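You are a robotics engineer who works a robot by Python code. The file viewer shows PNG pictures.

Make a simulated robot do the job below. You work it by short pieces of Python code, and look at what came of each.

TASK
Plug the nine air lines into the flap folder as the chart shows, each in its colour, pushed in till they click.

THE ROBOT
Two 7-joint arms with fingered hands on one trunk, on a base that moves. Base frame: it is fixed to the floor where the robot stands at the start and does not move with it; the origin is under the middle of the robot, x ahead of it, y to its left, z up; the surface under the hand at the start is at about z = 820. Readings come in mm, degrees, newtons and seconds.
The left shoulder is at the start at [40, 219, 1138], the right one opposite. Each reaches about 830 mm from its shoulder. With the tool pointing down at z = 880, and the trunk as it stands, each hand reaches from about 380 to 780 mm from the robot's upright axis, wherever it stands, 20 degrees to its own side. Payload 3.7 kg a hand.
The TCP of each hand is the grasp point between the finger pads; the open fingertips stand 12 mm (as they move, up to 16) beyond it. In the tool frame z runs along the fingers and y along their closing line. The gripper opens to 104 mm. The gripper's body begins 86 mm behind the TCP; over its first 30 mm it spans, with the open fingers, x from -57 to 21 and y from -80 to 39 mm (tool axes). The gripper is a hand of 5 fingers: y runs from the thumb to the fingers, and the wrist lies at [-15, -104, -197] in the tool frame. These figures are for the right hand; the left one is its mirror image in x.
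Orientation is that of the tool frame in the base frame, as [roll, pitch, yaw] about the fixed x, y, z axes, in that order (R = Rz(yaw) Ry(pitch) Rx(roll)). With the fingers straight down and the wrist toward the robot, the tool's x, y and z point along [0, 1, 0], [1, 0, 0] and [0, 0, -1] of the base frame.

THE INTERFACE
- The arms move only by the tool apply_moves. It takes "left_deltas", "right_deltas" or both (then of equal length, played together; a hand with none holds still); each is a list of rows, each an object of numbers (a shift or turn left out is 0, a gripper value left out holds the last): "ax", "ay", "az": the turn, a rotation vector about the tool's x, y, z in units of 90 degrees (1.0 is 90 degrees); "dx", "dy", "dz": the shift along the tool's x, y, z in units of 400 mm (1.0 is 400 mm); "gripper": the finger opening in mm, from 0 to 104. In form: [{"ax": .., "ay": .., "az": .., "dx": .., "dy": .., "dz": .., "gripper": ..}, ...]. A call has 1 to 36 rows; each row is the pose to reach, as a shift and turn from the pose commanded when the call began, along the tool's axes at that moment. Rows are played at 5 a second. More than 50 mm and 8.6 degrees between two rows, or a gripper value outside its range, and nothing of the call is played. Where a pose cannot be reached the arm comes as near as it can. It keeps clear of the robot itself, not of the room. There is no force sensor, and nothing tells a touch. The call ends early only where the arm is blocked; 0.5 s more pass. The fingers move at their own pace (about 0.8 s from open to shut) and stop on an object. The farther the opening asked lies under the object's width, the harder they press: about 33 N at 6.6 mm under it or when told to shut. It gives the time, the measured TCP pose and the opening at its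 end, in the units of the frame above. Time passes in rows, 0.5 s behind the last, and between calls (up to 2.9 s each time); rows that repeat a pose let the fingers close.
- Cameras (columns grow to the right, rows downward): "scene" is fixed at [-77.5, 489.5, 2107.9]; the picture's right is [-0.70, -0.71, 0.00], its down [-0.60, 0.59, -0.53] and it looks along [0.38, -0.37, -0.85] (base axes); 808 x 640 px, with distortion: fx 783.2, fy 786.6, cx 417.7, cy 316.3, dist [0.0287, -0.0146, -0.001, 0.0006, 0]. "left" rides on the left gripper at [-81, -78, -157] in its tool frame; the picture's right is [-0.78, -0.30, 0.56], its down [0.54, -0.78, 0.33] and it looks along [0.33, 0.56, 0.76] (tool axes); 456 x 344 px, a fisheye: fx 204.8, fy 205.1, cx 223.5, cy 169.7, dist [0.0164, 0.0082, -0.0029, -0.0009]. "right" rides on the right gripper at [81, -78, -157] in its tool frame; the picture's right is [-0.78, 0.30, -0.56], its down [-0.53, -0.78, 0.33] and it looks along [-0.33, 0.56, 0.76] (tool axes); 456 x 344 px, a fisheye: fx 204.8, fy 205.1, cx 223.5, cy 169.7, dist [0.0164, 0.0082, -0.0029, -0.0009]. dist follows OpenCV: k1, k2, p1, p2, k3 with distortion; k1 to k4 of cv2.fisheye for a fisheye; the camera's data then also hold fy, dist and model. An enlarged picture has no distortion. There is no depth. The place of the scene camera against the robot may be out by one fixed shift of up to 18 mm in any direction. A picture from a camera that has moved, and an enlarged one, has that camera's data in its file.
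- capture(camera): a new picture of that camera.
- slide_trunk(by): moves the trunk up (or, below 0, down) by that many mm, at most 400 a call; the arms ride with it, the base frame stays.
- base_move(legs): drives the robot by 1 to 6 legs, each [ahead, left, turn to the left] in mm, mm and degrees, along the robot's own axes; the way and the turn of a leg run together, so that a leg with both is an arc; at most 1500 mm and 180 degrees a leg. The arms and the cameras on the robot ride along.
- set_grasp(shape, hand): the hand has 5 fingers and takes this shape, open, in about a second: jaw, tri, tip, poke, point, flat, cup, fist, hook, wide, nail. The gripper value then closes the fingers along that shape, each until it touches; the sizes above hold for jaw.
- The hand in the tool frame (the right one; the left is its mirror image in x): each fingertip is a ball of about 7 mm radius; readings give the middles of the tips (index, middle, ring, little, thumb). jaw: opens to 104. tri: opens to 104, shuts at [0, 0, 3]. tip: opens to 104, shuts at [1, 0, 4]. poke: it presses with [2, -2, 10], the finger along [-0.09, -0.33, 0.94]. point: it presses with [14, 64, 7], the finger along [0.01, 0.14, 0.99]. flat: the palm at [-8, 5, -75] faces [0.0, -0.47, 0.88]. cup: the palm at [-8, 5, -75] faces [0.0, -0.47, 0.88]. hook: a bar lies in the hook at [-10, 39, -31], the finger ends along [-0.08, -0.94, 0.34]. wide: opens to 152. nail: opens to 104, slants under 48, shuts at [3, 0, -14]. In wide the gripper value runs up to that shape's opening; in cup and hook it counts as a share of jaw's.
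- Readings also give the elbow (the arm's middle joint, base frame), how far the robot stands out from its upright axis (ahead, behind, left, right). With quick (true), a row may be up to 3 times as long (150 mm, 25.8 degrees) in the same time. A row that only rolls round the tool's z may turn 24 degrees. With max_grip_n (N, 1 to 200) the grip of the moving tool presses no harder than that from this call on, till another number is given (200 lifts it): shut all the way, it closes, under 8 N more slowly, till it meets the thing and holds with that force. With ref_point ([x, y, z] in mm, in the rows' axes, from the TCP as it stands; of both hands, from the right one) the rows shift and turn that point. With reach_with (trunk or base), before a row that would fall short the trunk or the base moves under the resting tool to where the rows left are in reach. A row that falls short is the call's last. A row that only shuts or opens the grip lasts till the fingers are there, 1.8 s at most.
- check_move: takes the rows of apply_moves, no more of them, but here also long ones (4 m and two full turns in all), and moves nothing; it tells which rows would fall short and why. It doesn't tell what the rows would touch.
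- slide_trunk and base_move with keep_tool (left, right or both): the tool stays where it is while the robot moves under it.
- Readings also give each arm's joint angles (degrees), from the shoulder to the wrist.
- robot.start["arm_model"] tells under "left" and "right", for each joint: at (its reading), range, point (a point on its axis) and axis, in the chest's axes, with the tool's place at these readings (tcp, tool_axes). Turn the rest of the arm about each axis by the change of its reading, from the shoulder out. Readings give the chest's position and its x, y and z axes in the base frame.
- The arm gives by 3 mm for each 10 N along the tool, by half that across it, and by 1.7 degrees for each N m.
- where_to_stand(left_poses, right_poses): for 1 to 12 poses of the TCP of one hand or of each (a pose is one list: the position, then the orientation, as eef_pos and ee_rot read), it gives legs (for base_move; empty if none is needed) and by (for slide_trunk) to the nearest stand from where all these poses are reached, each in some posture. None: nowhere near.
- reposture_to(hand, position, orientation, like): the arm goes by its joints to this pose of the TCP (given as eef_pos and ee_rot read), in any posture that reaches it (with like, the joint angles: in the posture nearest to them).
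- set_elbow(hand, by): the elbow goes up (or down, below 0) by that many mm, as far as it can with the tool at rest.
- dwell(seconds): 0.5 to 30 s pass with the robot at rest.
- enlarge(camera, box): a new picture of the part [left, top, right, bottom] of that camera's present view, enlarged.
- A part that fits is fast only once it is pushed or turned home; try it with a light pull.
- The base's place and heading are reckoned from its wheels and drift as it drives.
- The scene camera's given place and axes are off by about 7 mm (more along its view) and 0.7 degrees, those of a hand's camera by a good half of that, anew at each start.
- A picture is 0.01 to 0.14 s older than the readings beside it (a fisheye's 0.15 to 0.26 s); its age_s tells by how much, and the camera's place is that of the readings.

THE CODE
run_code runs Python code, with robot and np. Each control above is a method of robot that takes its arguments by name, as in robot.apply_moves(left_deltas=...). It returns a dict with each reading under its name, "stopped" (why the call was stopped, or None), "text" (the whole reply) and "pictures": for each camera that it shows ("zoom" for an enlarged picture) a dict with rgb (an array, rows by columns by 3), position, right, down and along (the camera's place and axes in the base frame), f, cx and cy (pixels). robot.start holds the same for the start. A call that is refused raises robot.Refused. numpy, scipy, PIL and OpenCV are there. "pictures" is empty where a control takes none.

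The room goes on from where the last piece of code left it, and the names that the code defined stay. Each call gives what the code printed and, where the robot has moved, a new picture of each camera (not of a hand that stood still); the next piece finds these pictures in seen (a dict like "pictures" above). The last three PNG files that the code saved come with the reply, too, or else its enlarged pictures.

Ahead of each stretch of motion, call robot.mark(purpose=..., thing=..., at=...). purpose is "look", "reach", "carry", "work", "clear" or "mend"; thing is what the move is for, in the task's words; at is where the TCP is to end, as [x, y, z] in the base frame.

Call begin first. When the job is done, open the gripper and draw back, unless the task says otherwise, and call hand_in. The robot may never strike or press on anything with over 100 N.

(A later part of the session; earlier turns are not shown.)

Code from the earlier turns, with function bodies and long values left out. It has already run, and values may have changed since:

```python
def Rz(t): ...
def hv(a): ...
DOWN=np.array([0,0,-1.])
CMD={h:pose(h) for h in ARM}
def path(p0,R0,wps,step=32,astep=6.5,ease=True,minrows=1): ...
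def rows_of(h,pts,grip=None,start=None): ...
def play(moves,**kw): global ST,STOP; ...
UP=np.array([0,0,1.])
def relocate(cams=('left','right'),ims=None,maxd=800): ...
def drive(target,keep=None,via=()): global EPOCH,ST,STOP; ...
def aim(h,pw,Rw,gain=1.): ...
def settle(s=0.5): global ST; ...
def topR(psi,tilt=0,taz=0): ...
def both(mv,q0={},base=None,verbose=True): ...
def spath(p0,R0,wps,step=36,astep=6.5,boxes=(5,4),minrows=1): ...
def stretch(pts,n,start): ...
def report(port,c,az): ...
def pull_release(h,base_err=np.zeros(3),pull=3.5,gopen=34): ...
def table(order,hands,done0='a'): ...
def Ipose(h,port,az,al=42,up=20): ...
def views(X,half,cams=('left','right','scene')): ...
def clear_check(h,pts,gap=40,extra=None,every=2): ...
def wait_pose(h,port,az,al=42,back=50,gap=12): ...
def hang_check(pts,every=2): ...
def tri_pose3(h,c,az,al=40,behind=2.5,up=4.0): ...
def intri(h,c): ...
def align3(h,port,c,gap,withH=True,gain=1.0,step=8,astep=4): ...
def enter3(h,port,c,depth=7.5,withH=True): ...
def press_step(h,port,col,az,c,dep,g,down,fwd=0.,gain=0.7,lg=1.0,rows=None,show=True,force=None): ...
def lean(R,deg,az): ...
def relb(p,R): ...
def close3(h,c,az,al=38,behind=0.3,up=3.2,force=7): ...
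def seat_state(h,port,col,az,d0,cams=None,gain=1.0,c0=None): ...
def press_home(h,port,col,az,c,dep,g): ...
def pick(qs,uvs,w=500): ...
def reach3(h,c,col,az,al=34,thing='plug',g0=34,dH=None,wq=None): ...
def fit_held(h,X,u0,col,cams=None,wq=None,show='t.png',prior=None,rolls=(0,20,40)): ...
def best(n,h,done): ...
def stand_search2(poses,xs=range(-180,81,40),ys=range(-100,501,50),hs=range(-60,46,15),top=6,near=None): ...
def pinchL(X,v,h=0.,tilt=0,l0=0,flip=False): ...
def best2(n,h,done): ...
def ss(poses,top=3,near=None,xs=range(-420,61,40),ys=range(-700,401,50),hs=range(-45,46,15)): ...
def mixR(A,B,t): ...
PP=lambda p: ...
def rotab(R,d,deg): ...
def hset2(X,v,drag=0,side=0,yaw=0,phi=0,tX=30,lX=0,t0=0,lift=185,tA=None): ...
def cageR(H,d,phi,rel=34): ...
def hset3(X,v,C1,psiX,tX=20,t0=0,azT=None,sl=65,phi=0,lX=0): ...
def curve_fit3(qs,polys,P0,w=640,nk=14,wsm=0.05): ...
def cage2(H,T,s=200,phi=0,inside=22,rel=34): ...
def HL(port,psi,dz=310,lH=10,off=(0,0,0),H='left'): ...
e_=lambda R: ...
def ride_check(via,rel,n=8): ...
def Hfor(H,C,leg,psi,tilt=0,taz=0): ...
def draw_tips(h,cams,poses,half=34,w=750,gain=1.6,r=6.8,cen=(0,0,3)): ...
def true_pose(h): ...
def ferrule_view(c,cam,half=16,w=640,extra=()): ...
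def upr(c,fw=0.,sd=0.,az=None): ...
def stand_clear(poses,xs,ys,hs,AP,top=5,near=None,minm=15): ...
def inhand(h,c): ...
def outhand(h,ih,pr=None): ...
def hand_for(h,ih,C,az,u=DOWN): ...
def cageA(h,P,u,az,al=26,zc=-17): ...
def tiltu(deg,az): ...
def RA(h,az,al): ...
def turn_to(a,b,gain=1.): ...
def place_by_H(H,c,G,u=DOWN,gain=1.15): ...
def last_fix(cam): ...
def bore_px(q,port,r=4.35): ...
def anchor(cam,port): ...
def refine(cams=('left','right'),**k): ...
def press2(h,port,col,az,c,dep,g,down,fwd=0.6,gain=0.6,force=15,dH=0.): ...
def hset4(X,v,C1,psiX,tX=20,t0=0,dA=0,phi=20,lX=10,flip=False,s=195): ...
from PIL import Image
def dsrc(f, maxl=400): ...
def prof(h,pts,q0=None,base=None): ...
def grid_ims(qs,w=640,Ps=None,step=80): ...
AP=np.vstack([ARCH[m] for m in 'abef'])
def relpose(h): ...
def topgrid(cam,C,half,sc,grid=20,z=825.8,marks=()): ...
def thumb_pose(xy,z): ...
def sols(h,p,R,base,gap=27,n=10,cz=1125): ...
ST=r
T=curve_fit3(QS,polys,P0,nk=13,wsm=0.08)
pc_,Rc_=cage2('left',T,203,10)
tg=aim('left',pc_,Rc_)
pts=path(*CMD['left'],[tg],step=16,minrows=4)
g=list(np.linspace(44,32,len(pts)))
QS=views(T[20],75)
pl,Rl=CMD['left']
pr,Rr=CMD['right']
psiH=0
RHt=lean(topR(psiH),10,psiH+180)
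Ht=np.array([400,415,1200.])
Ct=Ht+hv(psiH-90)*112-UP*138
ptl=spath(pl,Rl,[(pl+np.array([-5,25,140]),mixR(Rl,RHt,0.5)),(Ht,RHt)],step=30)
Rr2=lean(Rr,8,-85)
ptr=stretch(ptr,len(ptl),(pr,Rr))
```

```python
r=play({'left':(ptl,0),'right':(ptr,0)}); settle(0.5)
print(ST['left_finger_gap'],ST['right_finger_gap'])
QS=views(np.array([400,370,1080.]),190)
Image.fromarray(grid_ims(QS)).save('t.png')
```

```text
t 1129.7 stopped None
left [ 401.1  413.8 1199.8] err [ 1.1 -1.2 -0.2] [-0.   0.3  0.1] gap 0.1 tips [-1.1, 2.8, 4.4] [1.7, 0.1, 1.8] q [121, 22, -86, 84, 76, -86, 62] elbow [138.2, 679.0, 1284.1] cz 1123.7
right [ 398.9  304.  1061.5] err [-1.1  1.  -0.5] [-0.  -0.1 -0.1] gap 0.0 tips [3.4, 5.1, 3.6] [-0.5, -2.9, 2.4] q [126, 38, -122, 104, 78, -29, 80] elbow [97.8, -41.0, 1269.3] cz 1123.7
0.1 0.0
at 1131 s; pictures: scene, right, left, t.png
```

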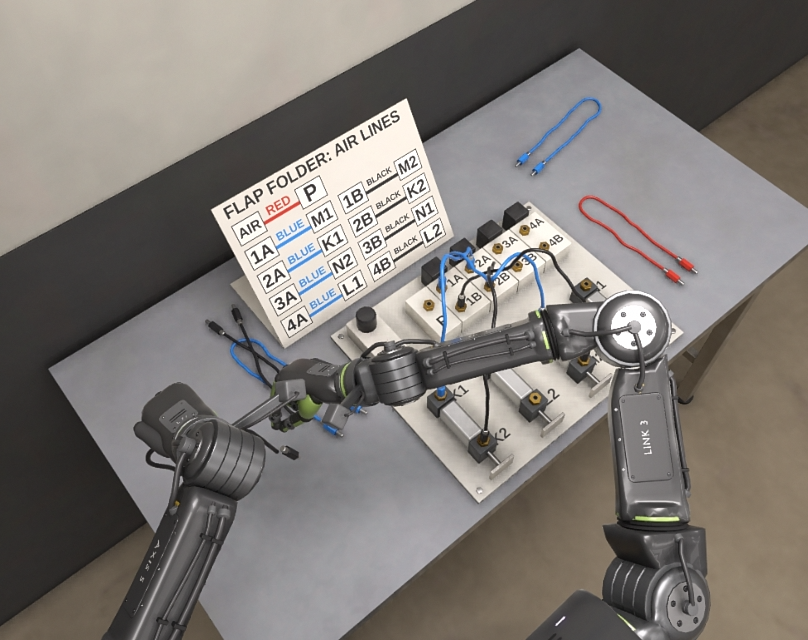

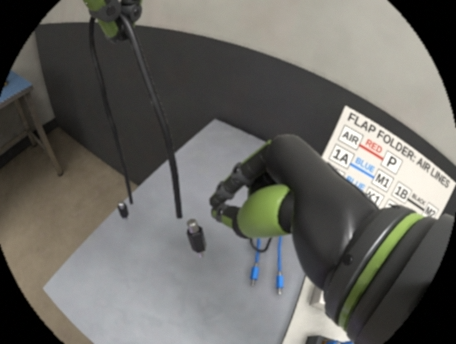

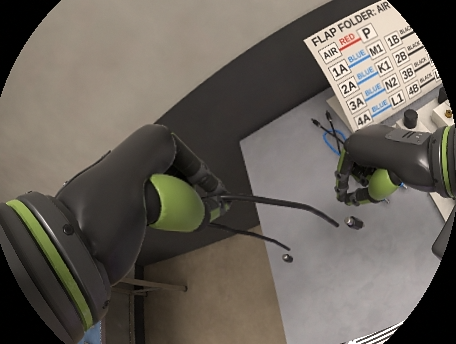

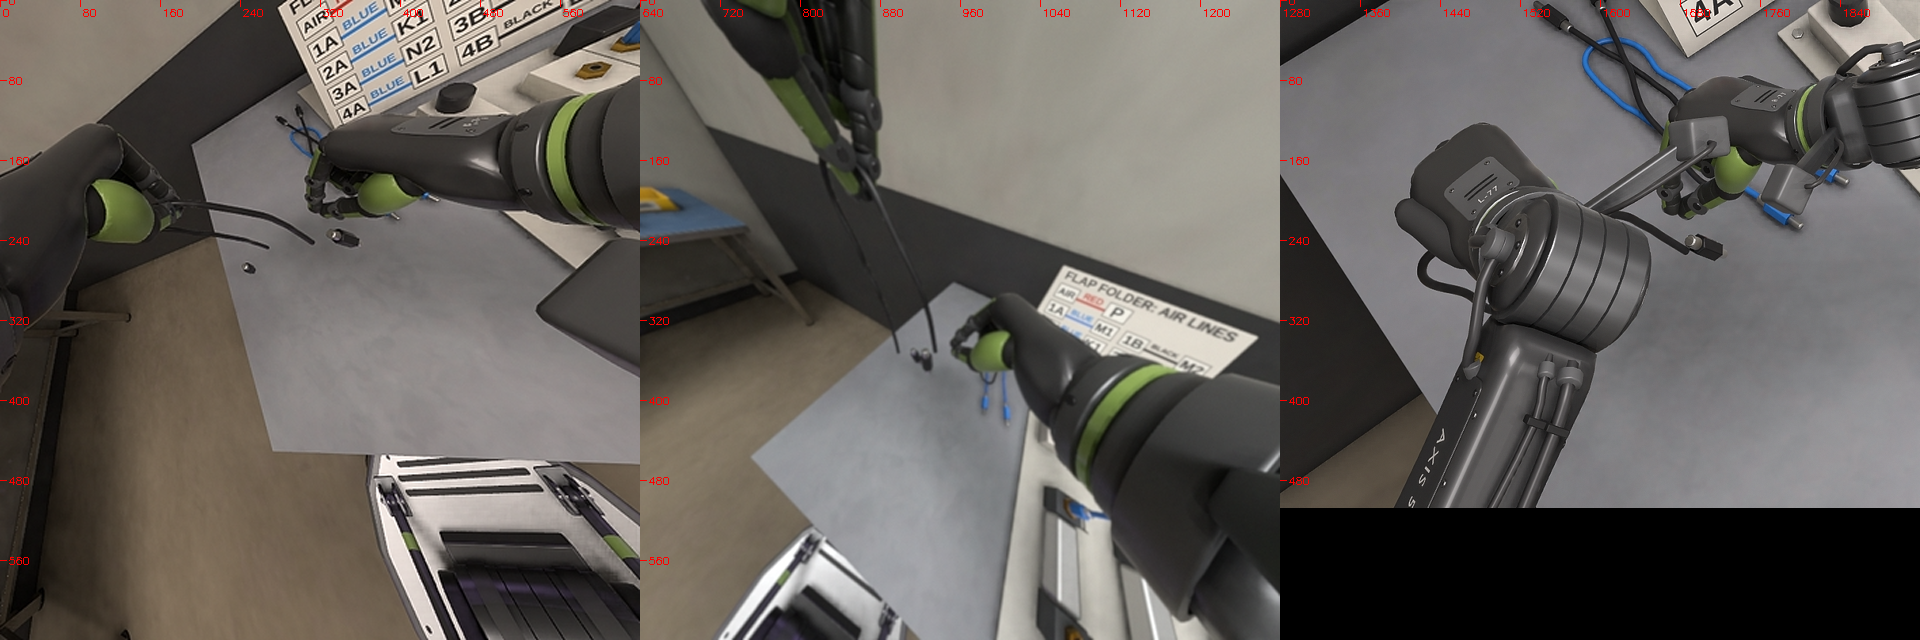

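```python
pr,Rr=CMD['right']
TRt=relb([470,-260,1215],lean(topR(20),25,215))
ptr=path(pr,Rr,[(pr+np.array([-10,-60,50]),Rr),TRt],step=36,astep=7)
both({'right':ptr}); clear_check('right',ptr,44)
table('hgcd','rrrr',done0='abef')
```

```text
right 10 rows; min margin 28 end 33 jump 8 q [136, 73, -99, 111, 98, -59, 26] elbow [ -39. -151. 1203.]
  arms gap 68 at row 0 spheres [24, 25] end 201
right (tube, chart/knob, lowest): [(-173, 273, 1078), (-166, 294, 1114), (-165, 318, 1148), (-162, 347, 1165), (-165, 365, 1143)]
h 3B right hang 0.0 150:0 160:0 170:0 180:0 190:0 200:0 210:0 220:0 230:0 240:0 250:0 260:0 270:0 280:0
h N1 right hang 0.0 150:0 160:0 170:0 180:0 190:0 200:0 210:0 220:0 230:0 240:0 250:0 260:0 270:0 280:0
g 3A right hang 0.0 150:35 160:9 170:31 180:6 190:2 200:4 210:6 220:13 230:12 240:17 250:6 260:0 270:0 280:0
g N2 right hang 0.0 150:0 160:0 170:0 180:0 190:0 200:0 210:0 220:0 230:0 240:0 250:0 260:0 270:0 280:0
c 4A right hang 0.0 150:10 160:0 170:0 180:0 190:0 200:0 210:0 220:0 230:0 240:0 250:0 260:0 270:0 280:0
c L1 right hang 2.6 150:0 160:0 170:0 180:0 190:1 200:2 210:1 220:0 230:3 240:8 250:9 260:9 270:22 280:8
d 4B right hang 0.0 150:15 160:0 170:1 180:0 190:0 200:0 210:0 220:0 230:0 240:0 250:0 260:0 270:0 280:0
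d L2 right hang 0.0 150:0 160:0 170:0 180:0 190:0 200:0 210:0 220:0 230:1 240:3 250:2 260:2 270:5 280:7
at 1131 s; pictures: none, as the robot has not moved
```

```python
robot.mark(purpose='clear',thing='black air line for 3B-N1',at=[float(x) for x in TRt[0]])
r=play({'right':(ptr,44)})
r=robot.set_grasp(shape='tri',hand='right'); ST=r
settle(1.0)
QS=views(np.array([400,390,1030.]),170)
Image.fromarray(grid_ims(QS)).save('t.png')
```

```text
t 1134.6 stopped None
right [ 309.2  101.2 1216.6] err [-2.9 -0.6  1.6] [-0.2 -0.   0.3] gap 42.1 tips [0.2, 28.6, 4.4] [0.3, -29.6, 2.8] q [149, 71, -113, 111, 101, -55, 26] elbow [-54.4, -151.9, 1221.3] cz 1122.1
at 1138 s; pictures: scene, right, t.png
```

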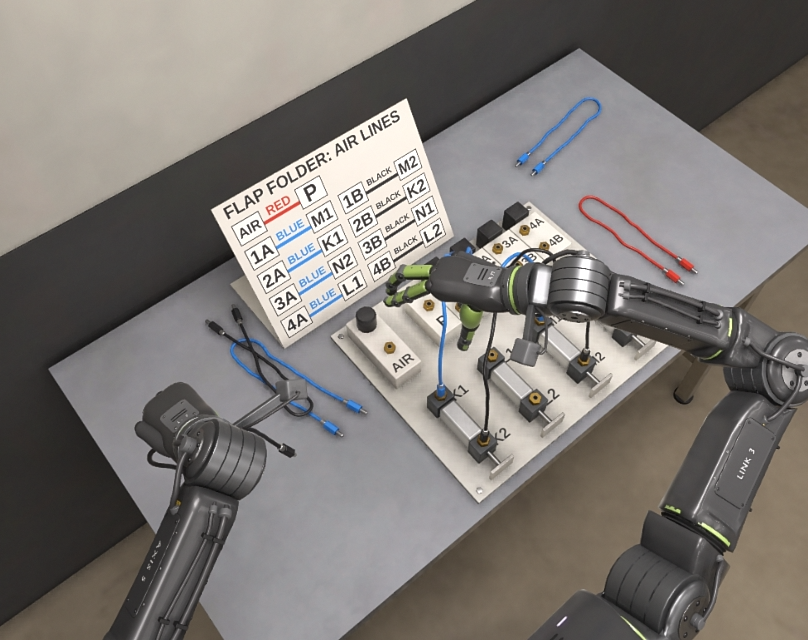

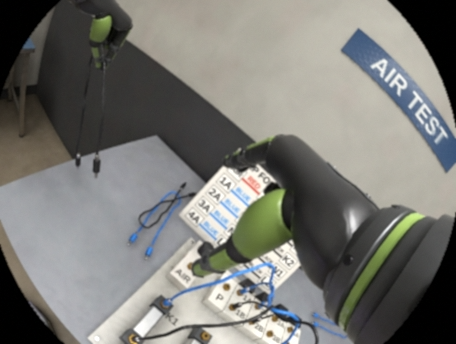

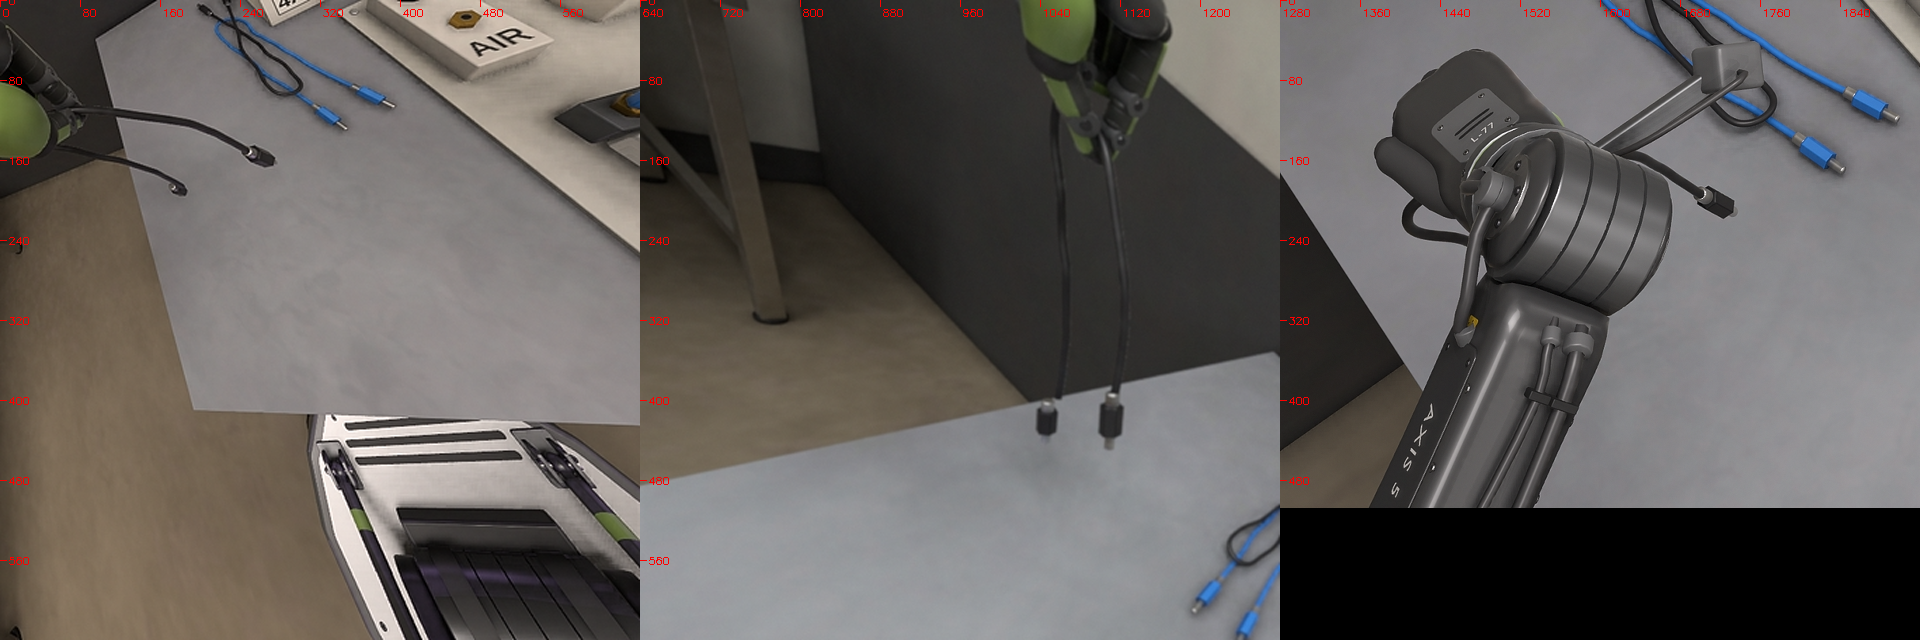

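```python
Cs=pick(QS,[(262,157),(1111,419),(1717,204)],w=640); Cl=pick(QS[:2],[(179,189),(1046,420)],w=640)
pH,RH0=true_pose('left'); PSI0=np.degrees(np.arctan2(RH0[1,1],RH0[0,1])); OFF={'long':Cl-pH,'short':Cs-pH}; H='left'; X='right'
print(pH,PSI0,OFF)
for f in [Ipose,wait_pose,tri_pose3,reach3,close3,align3,enter3,fit_held,seat_state,press_step,press_home,pull_release,intri,report]: dsrc(f)
```

```text
wap get_iter for_iter ->('i', 'qs'); i [] list_append jump_backward end_for ->qs; ->i; ok get_iter i swap l0 swap get_iter for_iter ->('i', 'wq'); i [] list_append jump_backward end_for ->wq; ->i; np .array u0 ()/1 np .linalg .norm u0 ()/1 / ->u0;
  np .array X ()/1 qs 0 [] 'position' [] - ->('v', 'v'); ('v', 'u0') @ u0 * -= ->('v', 'v'); np .linalg .norm v ()/1 /= ->('v', 'rolls'); get_iter ro swap l0 swap get_iter for_iter ->ro; 0 0 ro t3 list_append jump_backward end_for ->st; ->ro;
  col 'black' bool(==) pop_jump_if_fa st ((-1.5, -0.08), (1.5, 0.08), (0, 0.08), (0, -0.08)) get_iter dx du ro swap l0 swap get_iter for_iter unpack_sequenc ->dx; ->du; rolls None 3 binary_slice get_iter get_iter for_iter ->ro; dx du ro t3 list_append jump_backward end_for jump_backward end_for swap ->ro; ->du; ->dx; += ->st;
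  enumerate st ()/1 get_iter i dx du ro swap l0 swap get_iter for_iter unpack_sequenc ->i; unpack_sequenc ->dx; ->du; ->ro; cem_plug qs np .array X float ()/2 dx v * + t1 frame u0 du v * + np .linalg .norm u0 du v * + ()/1 / np .radians ro ()/1 (1, 0, 0) ()/3 + ('h', 'col') ('i', 'i') 3 bool(<) pop_jump_if_fa (1.5, 1.5, 1.5, 12, 5, 5) jump_forward (1, 1, 1, 10, 2.5, 2.5) ('wq', 'prior') 360 ('seed', 'sd', 'wq', 'prior', 'N') ()/9 list_append jump_backward end_for ->res; ->du; ->dx; ->i; ->ro; res .sort <code> make_function ('key',) ()/1
  res 0 [] 0 [] ->c; print 'C' c 0 [] .round 1 ()/1 'u' c 1 [] .round 3 ()/1 'flat az %.0f' flataz c ()/1 % 'scores/tip along view' res None 7 binary_slice get_iter cc s _ swap l0 swap get_iter for_iter unpack_sequenc ->cc; ->s; ->_; round s 2 ()/2 round cc 0 [] 27 cc 1 [] * + c 0 [] 27 c 1 [] * + - v @ 1 ()/2 t2 list_append jump_backward end_for swap ->_; ->s; ->cc; ()/7
  tile show_fit qs c h 600 ('w',) ()/4 600 len qs ()/1 show ()/4 intri h c ()/2 c RET
  swap
  swap ->cm; reraise
  swap
  swap ->q; ->i; reraise
  swap
  swap ->i; reraise
  swap
  swap ->i; reraise
  swap
  swap ->ro; reraise
  swap
  swap ->ro; ->du; ->dx; reraise
  swap
  swap ->ro; ->du; ->dx; ->i; reraise
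  swap
  swap ->_; ->s; ->cc; reraise
seat_state (h, port, col, az, d0, cams=None, gain=1.0, c0=None)
  portpos port BOARD ()/2 ->K; cams copy to_bool pop_jump_if_tr h OTHER h [] t2 ->cams; refine cams ()/1
  K d0 t2 <code> make_function set_function_a ->pri;
  cams get_iter c swap l0 swap get_iter for_iter ->c; zoomw c K UP 27 d0 - * + 34 cap c ()/1 ()/4 1 [] list_append jump_backward end_for ->qs; ->c; zip 1 col 'black' bool(==) pop_jump_if_fa 0.4 jump_forward 0.8 0.4 l3 qs ()/2 get_iter w q swap l0 swap get_iter for_iter unpack_sequenc ->('w', 'q'); q pop_jump_if_no jump_backward w list_append jump_backward end_for ->wq; ->w; ->q; qs get_iter q swap l0 swap get_iter for_iter ->('q', 'q'); pop_jump_if_no jump_backward q list_append jump_backward end_for ->qs; ->q;
  0 d0 t2 15 d0 2 - t2 30 min d0 2 + 13.9 ()/2 t2 45 d0 t2 t4 get_iter ro d swap l0 swap get_iter for_iter unpack_sequenc ->('ro', 'd'); ('ro', 'd') DOWN t3 list_append jump_backward end_for ->st; ->ro; ->d;
  d0 10 bool(<) pop_jump_if_fa st 0 az t2 30 az t2 15 az 180 + t2 45 az 180 + t2 t4 get_iter ro a swap l0 swap get_iter for_iter unpack_sequenc ->ro; ->a; ro d0 DOWN 0.08 hv a ()/1 * + t3 list_append jump_backward end_for swap ->a; ->ro; += ->st;
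  enumerate st ()/1 get_iter i ro d u swap l0 swap get_iter for_iter unpack_sequenc ->i; unpack_sequenc ->('ro', 'd'); ->u; cem_plug qs K UP d * 0.55 * - u np .linalg .norm u ()/1 / 27 d 0.45 * - * - t1 frame u np .linalg .norm u ()/1 / np .radians ro ()/1 (1, 0, 0) ()/3 + ('h', 'col') i (2, 0.8, 0.8, 12, 3, 3) ('pri', 'wq') d0 6 bool(<) pop_jump_if_fa 'pbf' jump_forward 'bf' ('seed', 'sd', 'prior', 'wq', 'parts') ()/9 list_append jump_backward end_for ->res; ->d; ->ro; ->i; ->u;
  res .sort <code> make_function ('key',) ()/1 res 0 [] unpack_sequenc ->c; ->s; ->_; hv az ()/1 neg ->D; np .cross UP D ()/2 ->S; c 0 [] 27 c 1 [] * + K - 2 [] neg ->dep;
  true_pose h ()/1 unpack_sequenc ->pt; ->Rt; pt Rt TRIM h [] @ + K - ->g;
  print '%s depth %.1f lean fwd %.1f side %.1f flat az %.0f score %.2f | grip fwd %.1f side %.1f up %.1f | t %.1f' port dep np .degrees c 1 [] D @ ()/1 np .degrees c 1 [] S @ ()/1 flataz c ()/1 s g D @ g S @ g 2 [] ST 'time' [] t10 % 'alt' res 1 4 binary_slice get_iter r swap l0 swap get_iter for_iter ->r; round r 1 [] 2 ()/2 round np .degrees r 0 [] 1 [] D @ ()/1 ()/1 t2 list_append jump_backward end_for swap ->r; ()/3
  c dep g show_fit ('qs', 'c') h 500 ('w',) ()/4 t4 RET
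  swap
  swap ->c; reraise
  swap
  swap ->q; ->w; reraise
  swap
  swap ->q; reraise
  swap
  swap ->d; ->ro; reraise
  swap
  swap ->a; ->ro; reraise
  swap
  swap ->u; ->d; ->ro; ->i; reraise
  swap
  swap ->r; reraise
press_step (h, port, col, az, c, dep, g, down, fwd=0.0, gain=0.7, lg=1.0, rows=None, show=True, force=None)
  rows copy to_bool pop_jump_if_tr max 2 int np .ceil abs down ()/1 3 / ()/1 ()/1 1 + ()/2 ->rows; nudge ('h', 'c') ('g', 'dep') ('gain', 'down') rows ('rows',) ()/7 ->pts; epT EPOCH ()/1 unpack_sequenc ->Re; ->_;
  enumerate pts ()/1 get_iter i p R swap l0 swap get_iter for_iter unpack_sequenc ->i; unpack_sequenc ->p; ->R; p Re .T hv az ()/1 neg @ fwd * i 1 + * len pts ()/1 / + R t2 list_append jump_backward end_for ->pts; ->p; ->i; ->R;
  robot .mark 'work' 'press the plug home in ' port + pts -1 [] 0 [] .tolist ()/0 ('purpose', 'thing', 'at') ()/3
  play ('h', 'pts') 0 t2 m1 t1 m0 force to_bool pop_jump_if_fa 'max_grip_n' force m1 jump_forward m0 dict_merge ()/1 seat_state ('h', 'port') ('col', 'az') min dep max down 0 ()/2 0.4 * + 13.5 ()/2 lg ('gain',) ()/6 unpack_sequenc ->('c', 'dep'); ->g; ->ims;
  show to_bool pop_jump_if_fa tile ims 500 2 ()/3
  print 'lag' pose h ()/1 0 [] CMD h [] 0 [] - BE - .round 1 ()/1 ()/2 intri ('h', 'c') ()/2 ('c', 'dep') g t3 RET
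  swap
  swap ->R; ->p; ->i; reraise
press_home (h, port, col, az, c, dep, g)
  press_step ('h', 'port') ('col', 'az') ('c', 'dep') g min 14.0 dep - 10.5 ()/2 0.6 0.6 15 ('fwd', 'gain', 'force') ()/11 unpack_sequenc ->('c', 'dep'); ->g;
  np .degrees np .hypot c 1 [] None 2 binary_slice ()/0 ()/1 ->ln; pose h ()/1 0 [] CMD h [] 0 [] - BE - 2 [] ->lag;
  dep 7.9 bool(>) pop_jump_if_fa ln 3.2 bool(<) pop_jump_if_fa lag 7.5 bool(<) pop_jump_if_fa
  press_step ('h', 'port') ('col', 'az') ('c', 'dep') g 14 dep - max 8.2 lag - 0 ()/2 + 0.7 0.6 21 ('fwd', 'gain', 'force') ()/11 unpack_sequenc ->('c', 'dep'); ->g;
  ('c', 'dep') g t3 RET
pull_release (h, base_err=array([0., 0., 0.]), pull=3.5, gopen=34)
  CMD h [] unpack_sequenc ->('pc', 'Rc'); pose h ()/1 0 [] base_err - ->pn;
  robot .mark 'work' 'light pull on the plug' pn UP pull * + .tolist ()/0 ('purpose', 'thing', 'at') ()/3
  play h 0.5 ('pc', 'pn') + * Rc t2 ('pn', 'Rc') t2 pn UP pull * + Rc t2 pn UP pull * + Rc t2 pn UP 1 * + Rc t2 pn UP 2 * + Rc t2 l6 None None None None 24 gopen l6 t2 m1 ()/1 RETNone
intri (h, c)
  true_pose h ()/1 unpack_sequenc ->('pt', 'Rt'); h 'right' bool(==) pop_jump_if_fa 1 jump_forward -1 ->('sx', 'Rt'); .T c 0 [] pt - @ ->('Cl', 'Rt'); .T c 1 [] @ ->ul;
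  Cl TRIM h [] - ->d; np .cross ul l0 (0, 1, 0) list_extend ()/2 sx * ->('n', 'n'); np .linalg .norm n ()/1 /= ->n; np .cross ('n', 'ul') ()/2 sx * ->s; np .array ST h '_fingertips' + [] ()/1 l0 (0, 1, 4) list_extend [] Cl - ->F;
  print 'axis ahead of the grip %.1f, sideways %.1f, grip above centre %.1f, alpha %.1f beta %.1f' ('d', 'n') @ d 1 [] ('d', 'ul') @ ul 1 [] * - ('d', 'ul') @ np .degrees np .arctan2 ul 2 [] ('sx', 'ul') 0 [] * ()/2 ()/1 np .degrees np .arcsin ul 1 [] ()/1 ()/1 t5 % '| tips (up,fwd,side)' np .c_ F neg ul @ ('F', 'n') @ ('F', 's') @ t3 [] .round 1 ()/1 .tolist ()/0 ()/3
  ('Cl', 'ul') t2 RET
report (port, c, az)
  c 0 [] 27 c 1 [] * + portpos port BOARD ()/2 - ->e; hv az ()/1 neg ->D; np .cross UP D ()/2 ->S;
  print port 'tip: forward %.2f sideways %.2f height %.2f | lean forward %.1f sideways %.1f' ('e', 'D') @ ('e', 'S') @ e 2 [] np .degrees c 1 [] D @ ()/1 np .degrees c 1 [] S @ ()/1 t5 % ()/2 e RET
at 1141 s; pictures: none, as the robot has not moved
```

```python
print(pH,PSI0,OFF)
for f in [Ipose,wait_pose,tri_pose3,reach3,close3,align3,enter3,upr]: dsrc(f)
```

```text
[ 398.33965943  410.62168018 1202.34691106] 0.32273741492757424 {'long': array([   7.67271743,   17.15871332, -281.46626995]), 'short': array([ -29.40152163,  -92.52728168, -159.4066149 ])}
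Ipose (h, port, az, al=42, up=20)
  ori h 'A' DOWN hv az ()/1 neg al ()/5 ->('R', 'h'); portpos port BOARD ()/2 UP up * + R TIPM h [] @ - R t3 RET
wait_pose (h, port, az, al=42, back=50, gap=12)
  pinch_pose h portpos port BOARD ()/2 UP 27 gap + * + ('az', 'al') ()/4 unpack_sequenc ->('p', 'R'); ('p', 'R') None None s2 2 t2 [] back * - R t2 RET
tri_pose3 (h, c, az, al=40, behind=2.5, up=4.0)
  c 1 [] ->u; hv az ()/1 neg ->('D', 'D'); ('D', 'u') @ u * - ->('D', 'D'); np .linalg .norm D ()/1 /= ->D; ori h 'A' ('u', 'D') al ()/5 ->R;
  c 0 [] ('up', 'u') * - ('behind', 'D') * - R TRIM h [] @ - R t2 RET
reach3 (h, c, col, az, al=34, thing='plug', g0=34, dH=None, wq=None, cams=None)
  epT EPOCH ()/1 unpack_sequenc ->('Re', '_'); dH pop_jump_if_no c jump_forward c 0 [] dH + t1 tuple c 1 None binary_slice ()/1 + ->cn;
  aim h l1 tri_pose3 ('h', 'cn') ('az', 'al') 0.0 3.6 ()/6 list_extend ()/6 ()/0 ->t; CMD h [] unpack_sequenc ->('pc', 'Rc'); t 0 [] pc - ->d; t 1 [] None None s2 2 t2 [] ->z; d z @ ->far;
  far 25 bool(>) pop_jump_if_fa t 0 [] z far * 0.55 * - t 1 [] t2 t l2 jump_forward t l1 ->wp;
  h path ('pc', 'Rc') wp 16 ('step',) ()/4 None t2 m1 ->mv;
  dH pop_jump_if_no OTHER h [] ->H; spath l0 CMD H [] list_extend CMD H [] 0 [] Re .T dH @ + CMD H [] 1 [] t2 l1 list_append ()/6 25 (4, 3) ('step', 'boxes') c2 ()/1 None t2 mv H store_subscr stretch mv h [] 0 [] max len mv H [] 0 [] ()/1 1 + len mv h [] 0 [] ()/1 ()/2 CMD h [] ()/3 None t2 mv h store_subscr
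  len mv h [] 0 [] ()/1 ->n; mv h [] 0 [] list np .linspace g0 28 n ()/3 ()/1 t2 mv h store_subscr
  robot .mark 'reach' ('thing', 't') 0 [] .tolist ()/0 ('purpose', 'thing', 'at') ()/3 play mv ()/1 settle 0.5 ()/1
  fit_held ('h', 'cn') 0 [] c 1 [] ('col', 'wq') cams ('wq', 'cams') ()/6 RET
close3 (h, c, az, al=38, behind=0.3, up=3.2, force=7)
  tri_pose3 ('h', 'c') ('az', 'al') ('behind', 'up') ()/6 unpack_sequenc ->('pw', 'Rw'); true_pose h ()/1 unpack_sequenc ->('pt', 'Rt'); epT EPOCH ()/1 unpack_sequenc ->('Re', '_'); CMD h [] unpack_sequenc ->('pc', 'Rc'); ('pw', 'Rw') TRIM h [] @ + ('pt', 'Rt') TRIM h [] @ + - ->d; print 'last shift' d .round 1 ()/1 ()/2
  np .linalg .norm d ()/1 1.0 bool(>) pop_jump_if_fa ('pc', 'Re') .T d @ + Rc t2 ->t; play h t t l2 None 0 l2 t2 m1 force ('max_grip_n',) ()/2 jump_forward
  play ('h', 'pc') Rc t2 l1 0 t2 m1 force ('max_grip_n',) ()/2
  settle 0.5 ()/1 RETNone
align3 (h, port, c, gap, withH=True, gain=1.0, step=8, astep=4)
  true_pose h ()/1 unpack_sequenc ->('pt', 'Rt'); portpos port BOARD ()/2 ->K; epT EPOCH ()/1 unpack_sequenc ->('Re', '_');
  np .cross c 1 [] DOWN ()/2 ->rv; Rot .from_rotvec rv np .linalg .norm rv ()/1 / np .arcsin np .linalg .norm rv ()/1 ()/1 * gain * ()/1 .as_matrix ()/0 ->Q;
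  K UP 27 gap + * + ->Cn; aim ('h', 'Cn') ('Q', 'pt') c 0 [] - @ + ('Q', 'Rt') @ ()/3 ->t; path l0 CMD h [] list_extend t l1 list_append ()/6 ('step', 'astep') 2 ('step', 'astep', 'minrows') c3 ()/1 ->pts; h pts None t2 m1 ->mv;
  withH to_bool pop_jump_if_fa
  OTHER h [] ->H; Cn 23 UP * + c 0 [] 23 c 1 [] * - - ->d; stretch CMD H [] 0 [] Re .T d @ + CMD H [] 1 [] t2 l1 len pts ()/1 CMD H [] ()/3 None t2 mv H store_subscr
  mv Cn DOWN t2 t2 RET
enter3 (h, port, c, depth=7.5, withH=True)
  c 0 [] 27 c 1 [] * + portpos port BOARD ()/2 - ->e; np .r_ e None 2 binary_slice 0 t2 [] neg ->lat; 31 np .r_ c 1 [] None 2 binary_slice 0 t2 [] * ->up;
  ('lat', 'lat') UP max e 2 [] 1.0 - 0 ()/2 * - l2 (1.5, 0) (4.5, 0.4) depth 1 t2 t3 get_iter z f swap l0 swap get_iter for_iter unpack_sequenc ->('z', 'f'); ('lat', 'up') f * + UP e 2 [] z + * - list_append jump_backward end_for swap ->f; ->z; + ->ds;
  robot .mark 'work' 'plug into ' port + CMD h [] 0 [] ds -1 [] + .tolist ()/0 ('purpose', 'thing', 'at') ()/3
  shift_both ('h', 'ds') None withH ()/4 RET
  swap
  swap ->f; ->z; reraise
upr (c, fw=0.0, sd=0.0, az=None)
  az pop_jump_if_no AZ jump_forward az ->az; hv az ()/1 neg ->D; np .cross UP D ()/2 ->S; DOWN np .radians fw ()/1 D * + np .radians sd ()/1 S * + ->('u', 'u'); np .linalg .norm u ()/1 /= ->('u', 'c'); 0 [] u t2 tuple c 2 None binary_slice ()/1 + RET
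at 1141 s; pictures: none, as the robot has not moved
```

```python
dsrc(place_by_H)
def Iw(h,port,az,al=34,gap=0): return (h,)+tri_pose3(h,(PP(port)+UP*(27+gap),DOWN),az,al,0,3.6)
for psi in (-45,-58):
  for az in (235,250):
    HB=Hfor('left',PP('3B')+UP*39,'long',psi)
    HN=(PP('N1')+np.array([50,20,225]),lean(Rz(np.radians(psi-PSI0))@RH0,20,psi-107))
    poses=[('left',)+HB,Iw('right','3B',az,gap=12),Iw('right','3B',az,gap=-14),('left',)+HN,Iw('right','N1',az-10,gap=-14)]
    print(psi,az); o=stand_clear(poses,range(-220,21,40),range(-560,-250,50),range(-15,46,15),AP,top=3)
```

```text
place_by_H (H, c, G, u=array([ 0.,  0., -1.]), gain=1.15)
  true_pose H ()/1 unpack_sequenc ->('pt', 'Rt'); turn_to c 1 [] ('u', 'gain') ()/3 ->Q; turn_to c 1 [] u 1.0 0.3 gain 1 - * + ()/3 ->Q1; aim ('H', 'G') ('Q1', 'pt') c 0 [] - @ + ('Q', 'Rt') @ ()/3 RET
-45 235
   ((-180, -460, 15), [36, 42, 40, 46, 36], [162, 87, 87, 102, 131])
   ((-140, -510, 15), [43, 41, 40, 37, 33], [173, 87, 87, 102, 131])
   ((-140, -260, 0), [46, 36, 33, 34, 33], [173, 87, 87, 100, 131])
-45 250
   ((-140, -460, 15), [46, 35, 31, 36, 38], [173, 101, 101, 102, 145])
   ((-140, -410, 15), [43, 35, 31, 36, 34], [173, 101, 101, 102, 145])
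   ((-140, -360, 15), [38, 33, 30, 38, 32], [173, 101, 101, 102, 145])
-58 235
   ((-140, -510, 15), [35, 41, 40, 44, 33], [166, 87, 87, 87, 131])
   ((-140, -260, 0), [46, 36, 33, 36, 33], [174, 87, 87, 62, 131])
   ((-180, -310, 0), [47, 33, 30, 40, 42], [174, 87, 87, 85, 131])
-58 250
   ((-100, -510, 15), [37, 37, 35, 34, 35], [162, 101, 101, 86, 145])
   ((-140, -460, 15), [38, 35, 31, 42, 38], [169, 101, 101, 87, 145])
   ((-140, -410, 15), [40, 35, 31, 41, 34], [172, 101, 101, 87, 145])
at 1141 s; pictures: none, as the robot has not moved
```

```python
pl,Rl=CMD['left']
relH=(np.array([470,60,1235.]),Rz(np.radians(-55))@RH0)
HT=relb(*relH)
ptl=spath(pl,Rl,[HT],step=30,astep=6)
both({'left':ptl}); hang_check(ptl)
VIA=[(-330,300,0),(-330,-440,5),(-140,-460,15)]
ride_check(VIA,{'left':relH,'right':relpose('right')},n=10)
```

```text
left 17 rows; min margin 29 end 33 jump 6 q [110, 33, -62, 88, 102, -82, 9] elbow [ 138.  743. 1227.]
  arms gap 201 at row 0 spheres [25, 24] end 252
long to tubes [403, 402, 400, 398, 395, 392, 391, 390, 390] tip z [892, 893, 897, 904, 911, 918, 923, 926, 927]
short to tubes [295, 297, 302, 314, 329, 343, 357, 365, 367] tip z [1014, 1015, 1020, 1026, 1033, 1040, 1045, 1048, 1049]
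(-330, 300, 0) {'left': [422, 418, 414, 411, 409, 408, 404, 400, 398, 397], 'long': [394, 387, 378, 368, 359, 351, 344, 338, 333, 329], 'short': [371, 365, 361, 357, 355, 353, 353, 354, 356, 359], 'right': [168, 173, 179, 180, 182, 186, 192, 200, 208, 215]}
(-330, -440, 5) {'left': [397, 338, 288, 250, 229, 214, 183, 179, 203, 239], 'long': [329, 254, 181, 113, 71, 96, 102, 50, 81, 150], 'short': [359, 299, 248, 214, 205, 223, 190, 182, 204, 248], 'right': [215, 201, 168, 154, 175, 220, 280, 346, 414, 484]}
(-140, -460, 15) {'left': [239, 225, 211, 198, 185, 173, 162, 151, 143, 135], 'long': [150, 138, 126, 116, 108, 104, 102, 89, 78, 70], 'short': [248, 233, 219, 205, 191, 177, 165, 154, 145, 138], 'right': [484, 475, 467, 457, 449, 441, 435, 430, 426, 423]}
at 1141 s; pictures: none, as the robot has not moved
```

```python
relH=(np.array([450,70,1235.]),Rz(np.radians(-58))@RH0)
HT=relb(*relH)
ptl=spath(pl,Rl,[HT],step=30,astep=6)
both({'left':ptl})
robot.mark(purpose='carry',thing='black air line for 3B-N1',at=[280,-275,1235])
r=play({'left':(ptl,0)})
drive(VIA[-1],via=VIA[:-1])
settle(0.5); relocate()
```

```text
left 17 rows; min margin 29 end 34 jump 6 q [111, 36, -63, 92, 106, -81, 8] elbow [ 128.  758. 1228.]
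  arms gap 201 at row 0 spheres [25, 24] end 262
t 1145.4 stopped None
left [ 293.   431.5 1234.9] err [ 0.3 -0.3 -0.1] [-0.3  0.1  0.1] gap 0.1 tips [-2.0, 2.2, 2.9] [3.3, -0.2, 1.0] q [113, 38, -66, 92, 108, -79, 7] elbow [117.4, 763.9, 1237.9] cz 1125.6
legs [[-172.1, -59.5, 0.1], [-32.3, -739.5, 5.0], [183.9, -52.8, 10.0]] now [-154.2 -445.6   14.8] stopped None t 1152.9 [('left', [264.0, -262.0, 1234.0]), ('right', [366.0, -576.0, 1214.0])]
drift [ 11.44 -14.78   0.61] n [('left', 8), ('right', 8)] rms 0.4
drift [ 11.47 -14.76   0.61] n [('left', 9), ('right', 8)] rms 0.41
at 1162 s; pictures: scene, right, left, 7973_zoom.png, 7974_zoom.png, 7975_zoom.png
```

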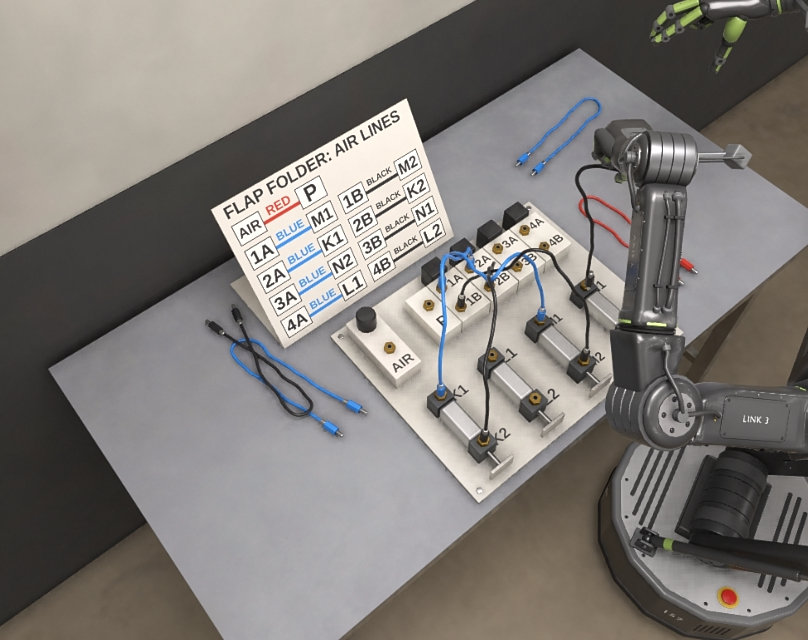

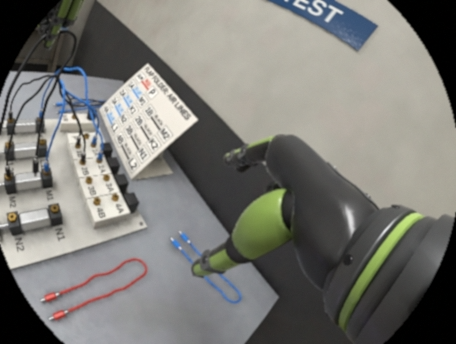

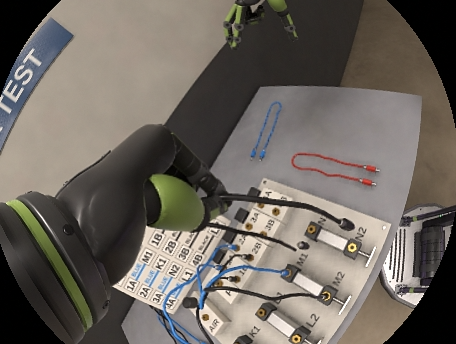

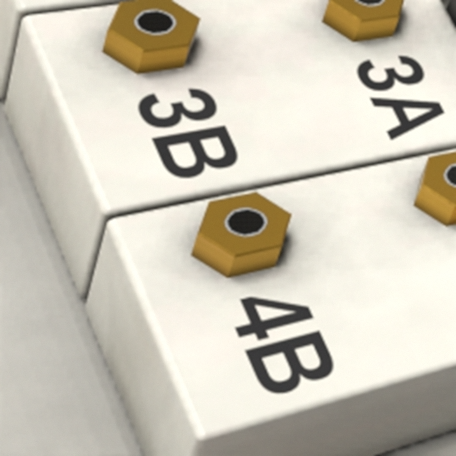

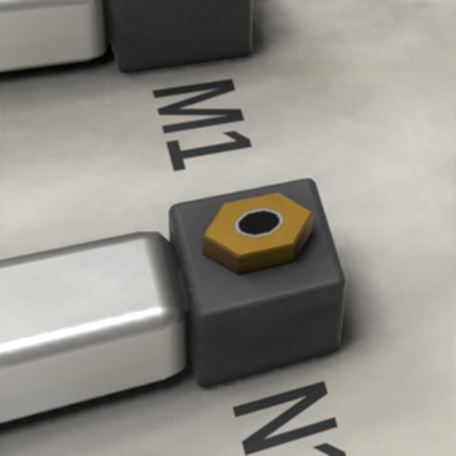

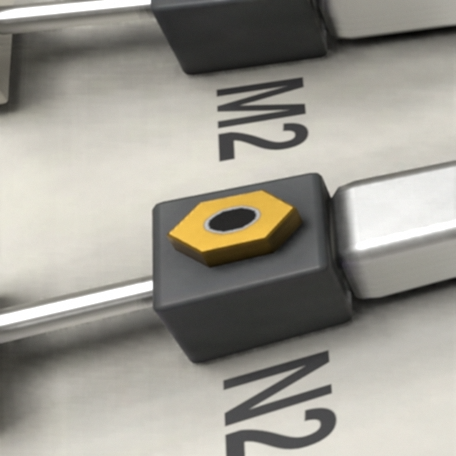

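```python
AZ=243; PORT='3B'; H='left'; I='right'
HB=Hfor('left',PP(PORT)+UP*(27+16),'long',-55)
tH=aim('left',*HB)
pl,Rl=CMD['left']; pr,Rr=CMD['right']
ptl=spath(pl,Rl,[(0.5*(pl+tH[0])+np.array([0,-15,10]),mixR(Rl,tH[1],0.5)),tH],step=28)
pw,Rw=tri_pose3('right',(PP(PORT)+UP*(27+14),DOWN),AZ,34,0,3.6)
tI=aim('right',pw-55*Rw[:,2],Rw)
ptr=path(pr,Rr,[(np.array([385,-480,1080.]),mixR(Rr,tI[1],0.6)),(tI[0]-45*tI[1][:,2],tI[1]),tI],step=30,astep=6.5)
ptr=stretch(ptr,max(len(ptr),len(ptl)+2),(pr,Rr))
both({'left':ptl,'right':ptr}); clear_check('left',ptl,0); clear_check('right',ptr,34); hang_check(ptl)
```

```text
left 12 rows; min margin 34 end 34 jump 7 q [109, 18, -70, 50, 113, -81, -30] elbow [  88.  -71. 1233.]
right 22 rows; min margin 22 end 34 jump 11 q [76, 33, -76, 78, 130, -54, -131] elbow [ 241. -725. 1067.]
  arms gap 154 at row 17 spheres [0, 17] end 158
left (tube, chart/knob, lowest): [(-140, 468, 1179), (-141, 449, 1178), (-145, 412, 1177), (-143, 371, 1175), (-140, 350, 1173), (-139, 345, 1173)]
right (tube, chart/knob, lowest): [(-408, 436, 1145), (-388, 416, 1131), (-363, 395, 1117), (-335, 374, 1103), (-304, 354, 1080), (-274, 335, 1058), (-239, 309, 1036), (-196, 280, 1015), (-153, 252, 992), (-113, 225, 965), (-96, 203, 949)]
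long to tubes [66, 71, 86, 86, 74, 71] tip z [926, 925, 922, 911, 902, 899]
short to tubes [131, 131, 130, 125, 108, 104] tip z [1048, 1047, 1045, 1033, 1024, 1022]
at 1165 s; pictures: none, as the robot has not moved
```

```python
robot.mark(purpose='carry',thing='black air line to 3B',at=[float(x) for x in tH[0]])
r=play({'left':(ptl,0),'right':(ptr,34)}); settle(1.0)
refine()
QS=views(PP(PORT)+UP*40,50)
Image.fromarray(grid_ims(QS,Ps=[np.array([PP(PORT)+UP*z for z in range(0,80,5)])])).save('t.png')
```

```text
t 1170.9 stopped None
left [ 395.  -258.2 1206.6] err [ 0.2  1.  -1.3] [-0.2 -0.4 -0.3] gap 0.1 tips [-2.0, 2.2, 2.9] [3.3, -0.2, 1.0] q [108, 18, -67, 51, 111, -82, -30] elbow [85.8, -68.7, 1228.5] cz 1123.7
right [ 389.1 -303.7  961.2] err [-0.9 -3.8  2.5] [-0.4  0.2  0.2] gap 34.5 tips [9.0, 24.0, 4.3] [-0.1, -25.5, 3.0] q [84, 34, -87, 79, 140, -50, -135] elbow [242.8, -731.0, 1094.3] cz 1123.7
left pose fix [-0.15 -1.11  0.04 -0.01  0.03 -0.02] sd [0.5  0.53 0.19 0.06 0.06 0.02] ports ['P', 'L1', '3A', '4A', 'N1', 'N2', '3B', '2B', '4B'] rms 0.09
right pose fix [-1.99  2.76  2.41  0.03 -0.03  0.08] sd [0.23 0.13 0.2  0.04 0.03 0.04] ports ['3A', '3B', '4A', '4B', 'N1', 'N2', 'M1', '2B', '2A'] rms 0.1
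at 1172 s; pictures: scene, right, left, t.png
```

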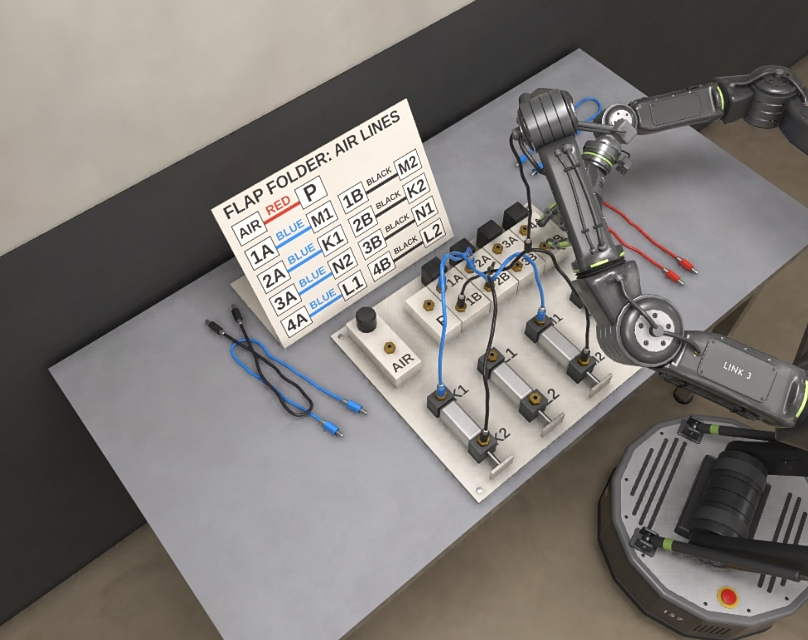

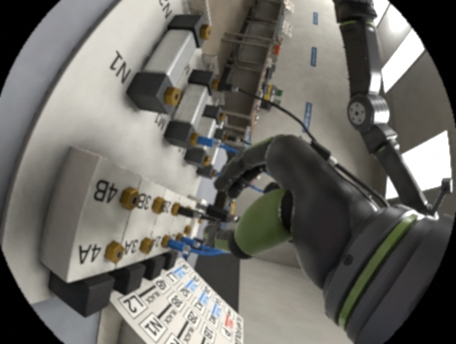

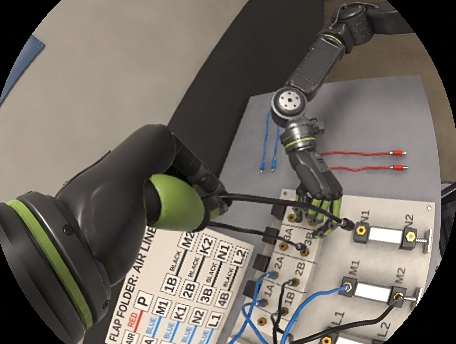

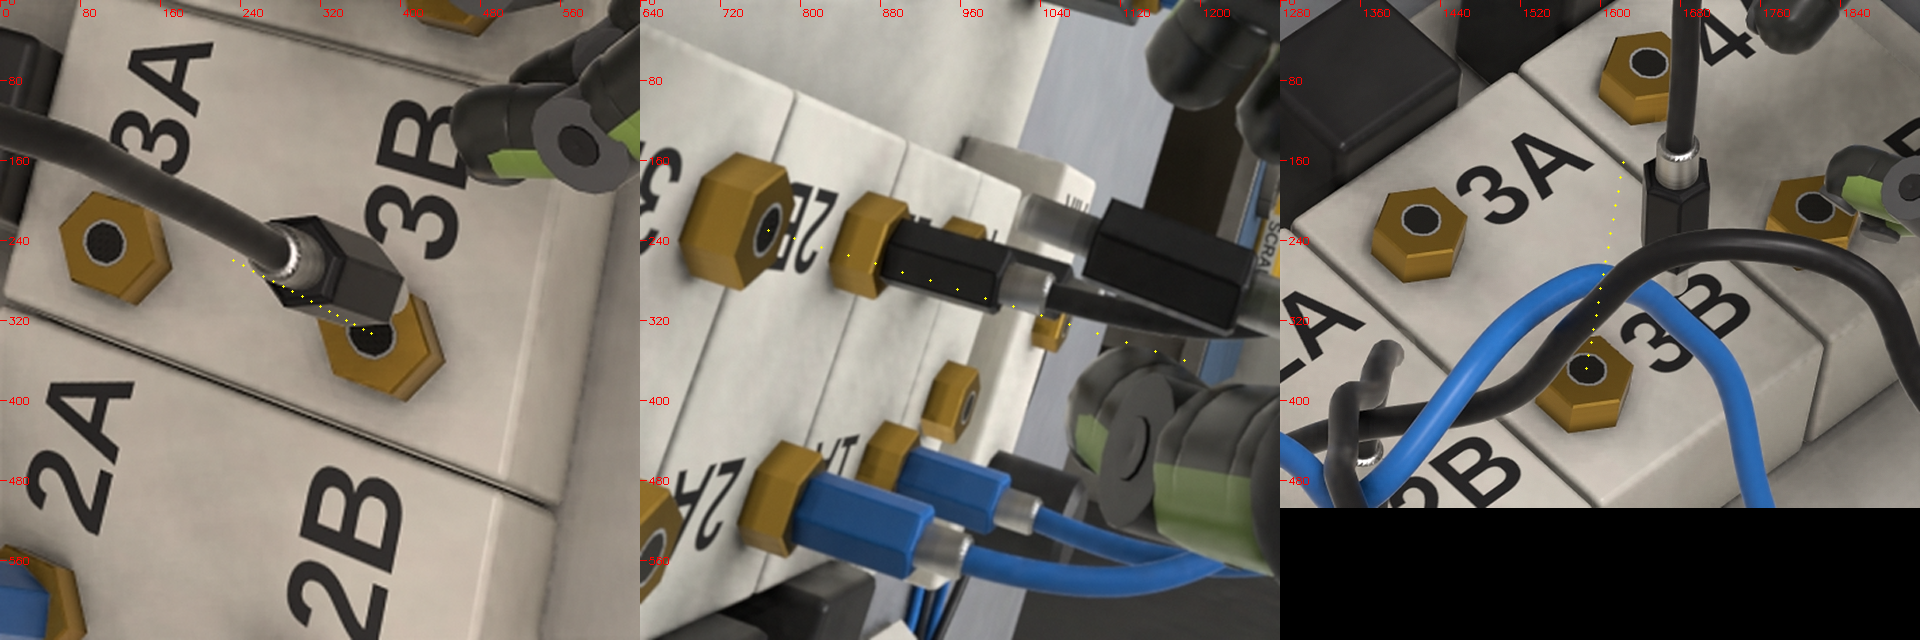

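```python
X0=pick(QS,[(345,272),(1168,262),(1677,210)],w=640)
c=fit_held('right',X0,DOWN,'black',cams=('right','left','scene'),wq=[1,0.6,0.6]); report(PORT,c,AZ)
```

```text
picked [ 405.9 -269.   952.5] [1.2 0.4 0.9]
scene pose fix [ 0.02  0.01 -0.05 -0.   -0.    0.  ] sd [0.67 0.63 0.62 0.03 0.03 0.02] ports ['AIR', 'P', 'L1', 'L2', '3A'] rms 0.01
C [ 406.9 -268.5  952.7] u [-0.064 -0.059 -0.996] flat az 49 scores/tip along view [(0.81, np.float64(0.0)), (0.81, np.float64(0.0)), (0.81, np.float64(-0.0)), (0.81, np.float64(-0.0)), (0.81, np.float64(0.0)), (0.81, np.float64(-0.0)), (0.81, np.float64(0.0))]
axis ahead of the grip 39.8, sideways 11.1, grip above centre 3.6, alpha 29.6 beta 1.8 | tips (up,fwd,side) [[-5.4, -44.4, 12.9], [9.7, -35.9, 13.6], [4.7, -41.1, -36.3]]
3B tip: forward -10.49 sideways 12.14 height 41.65 | lean forward -4.7 sideways 1.8
at 1172 s; pictures: t.png
```

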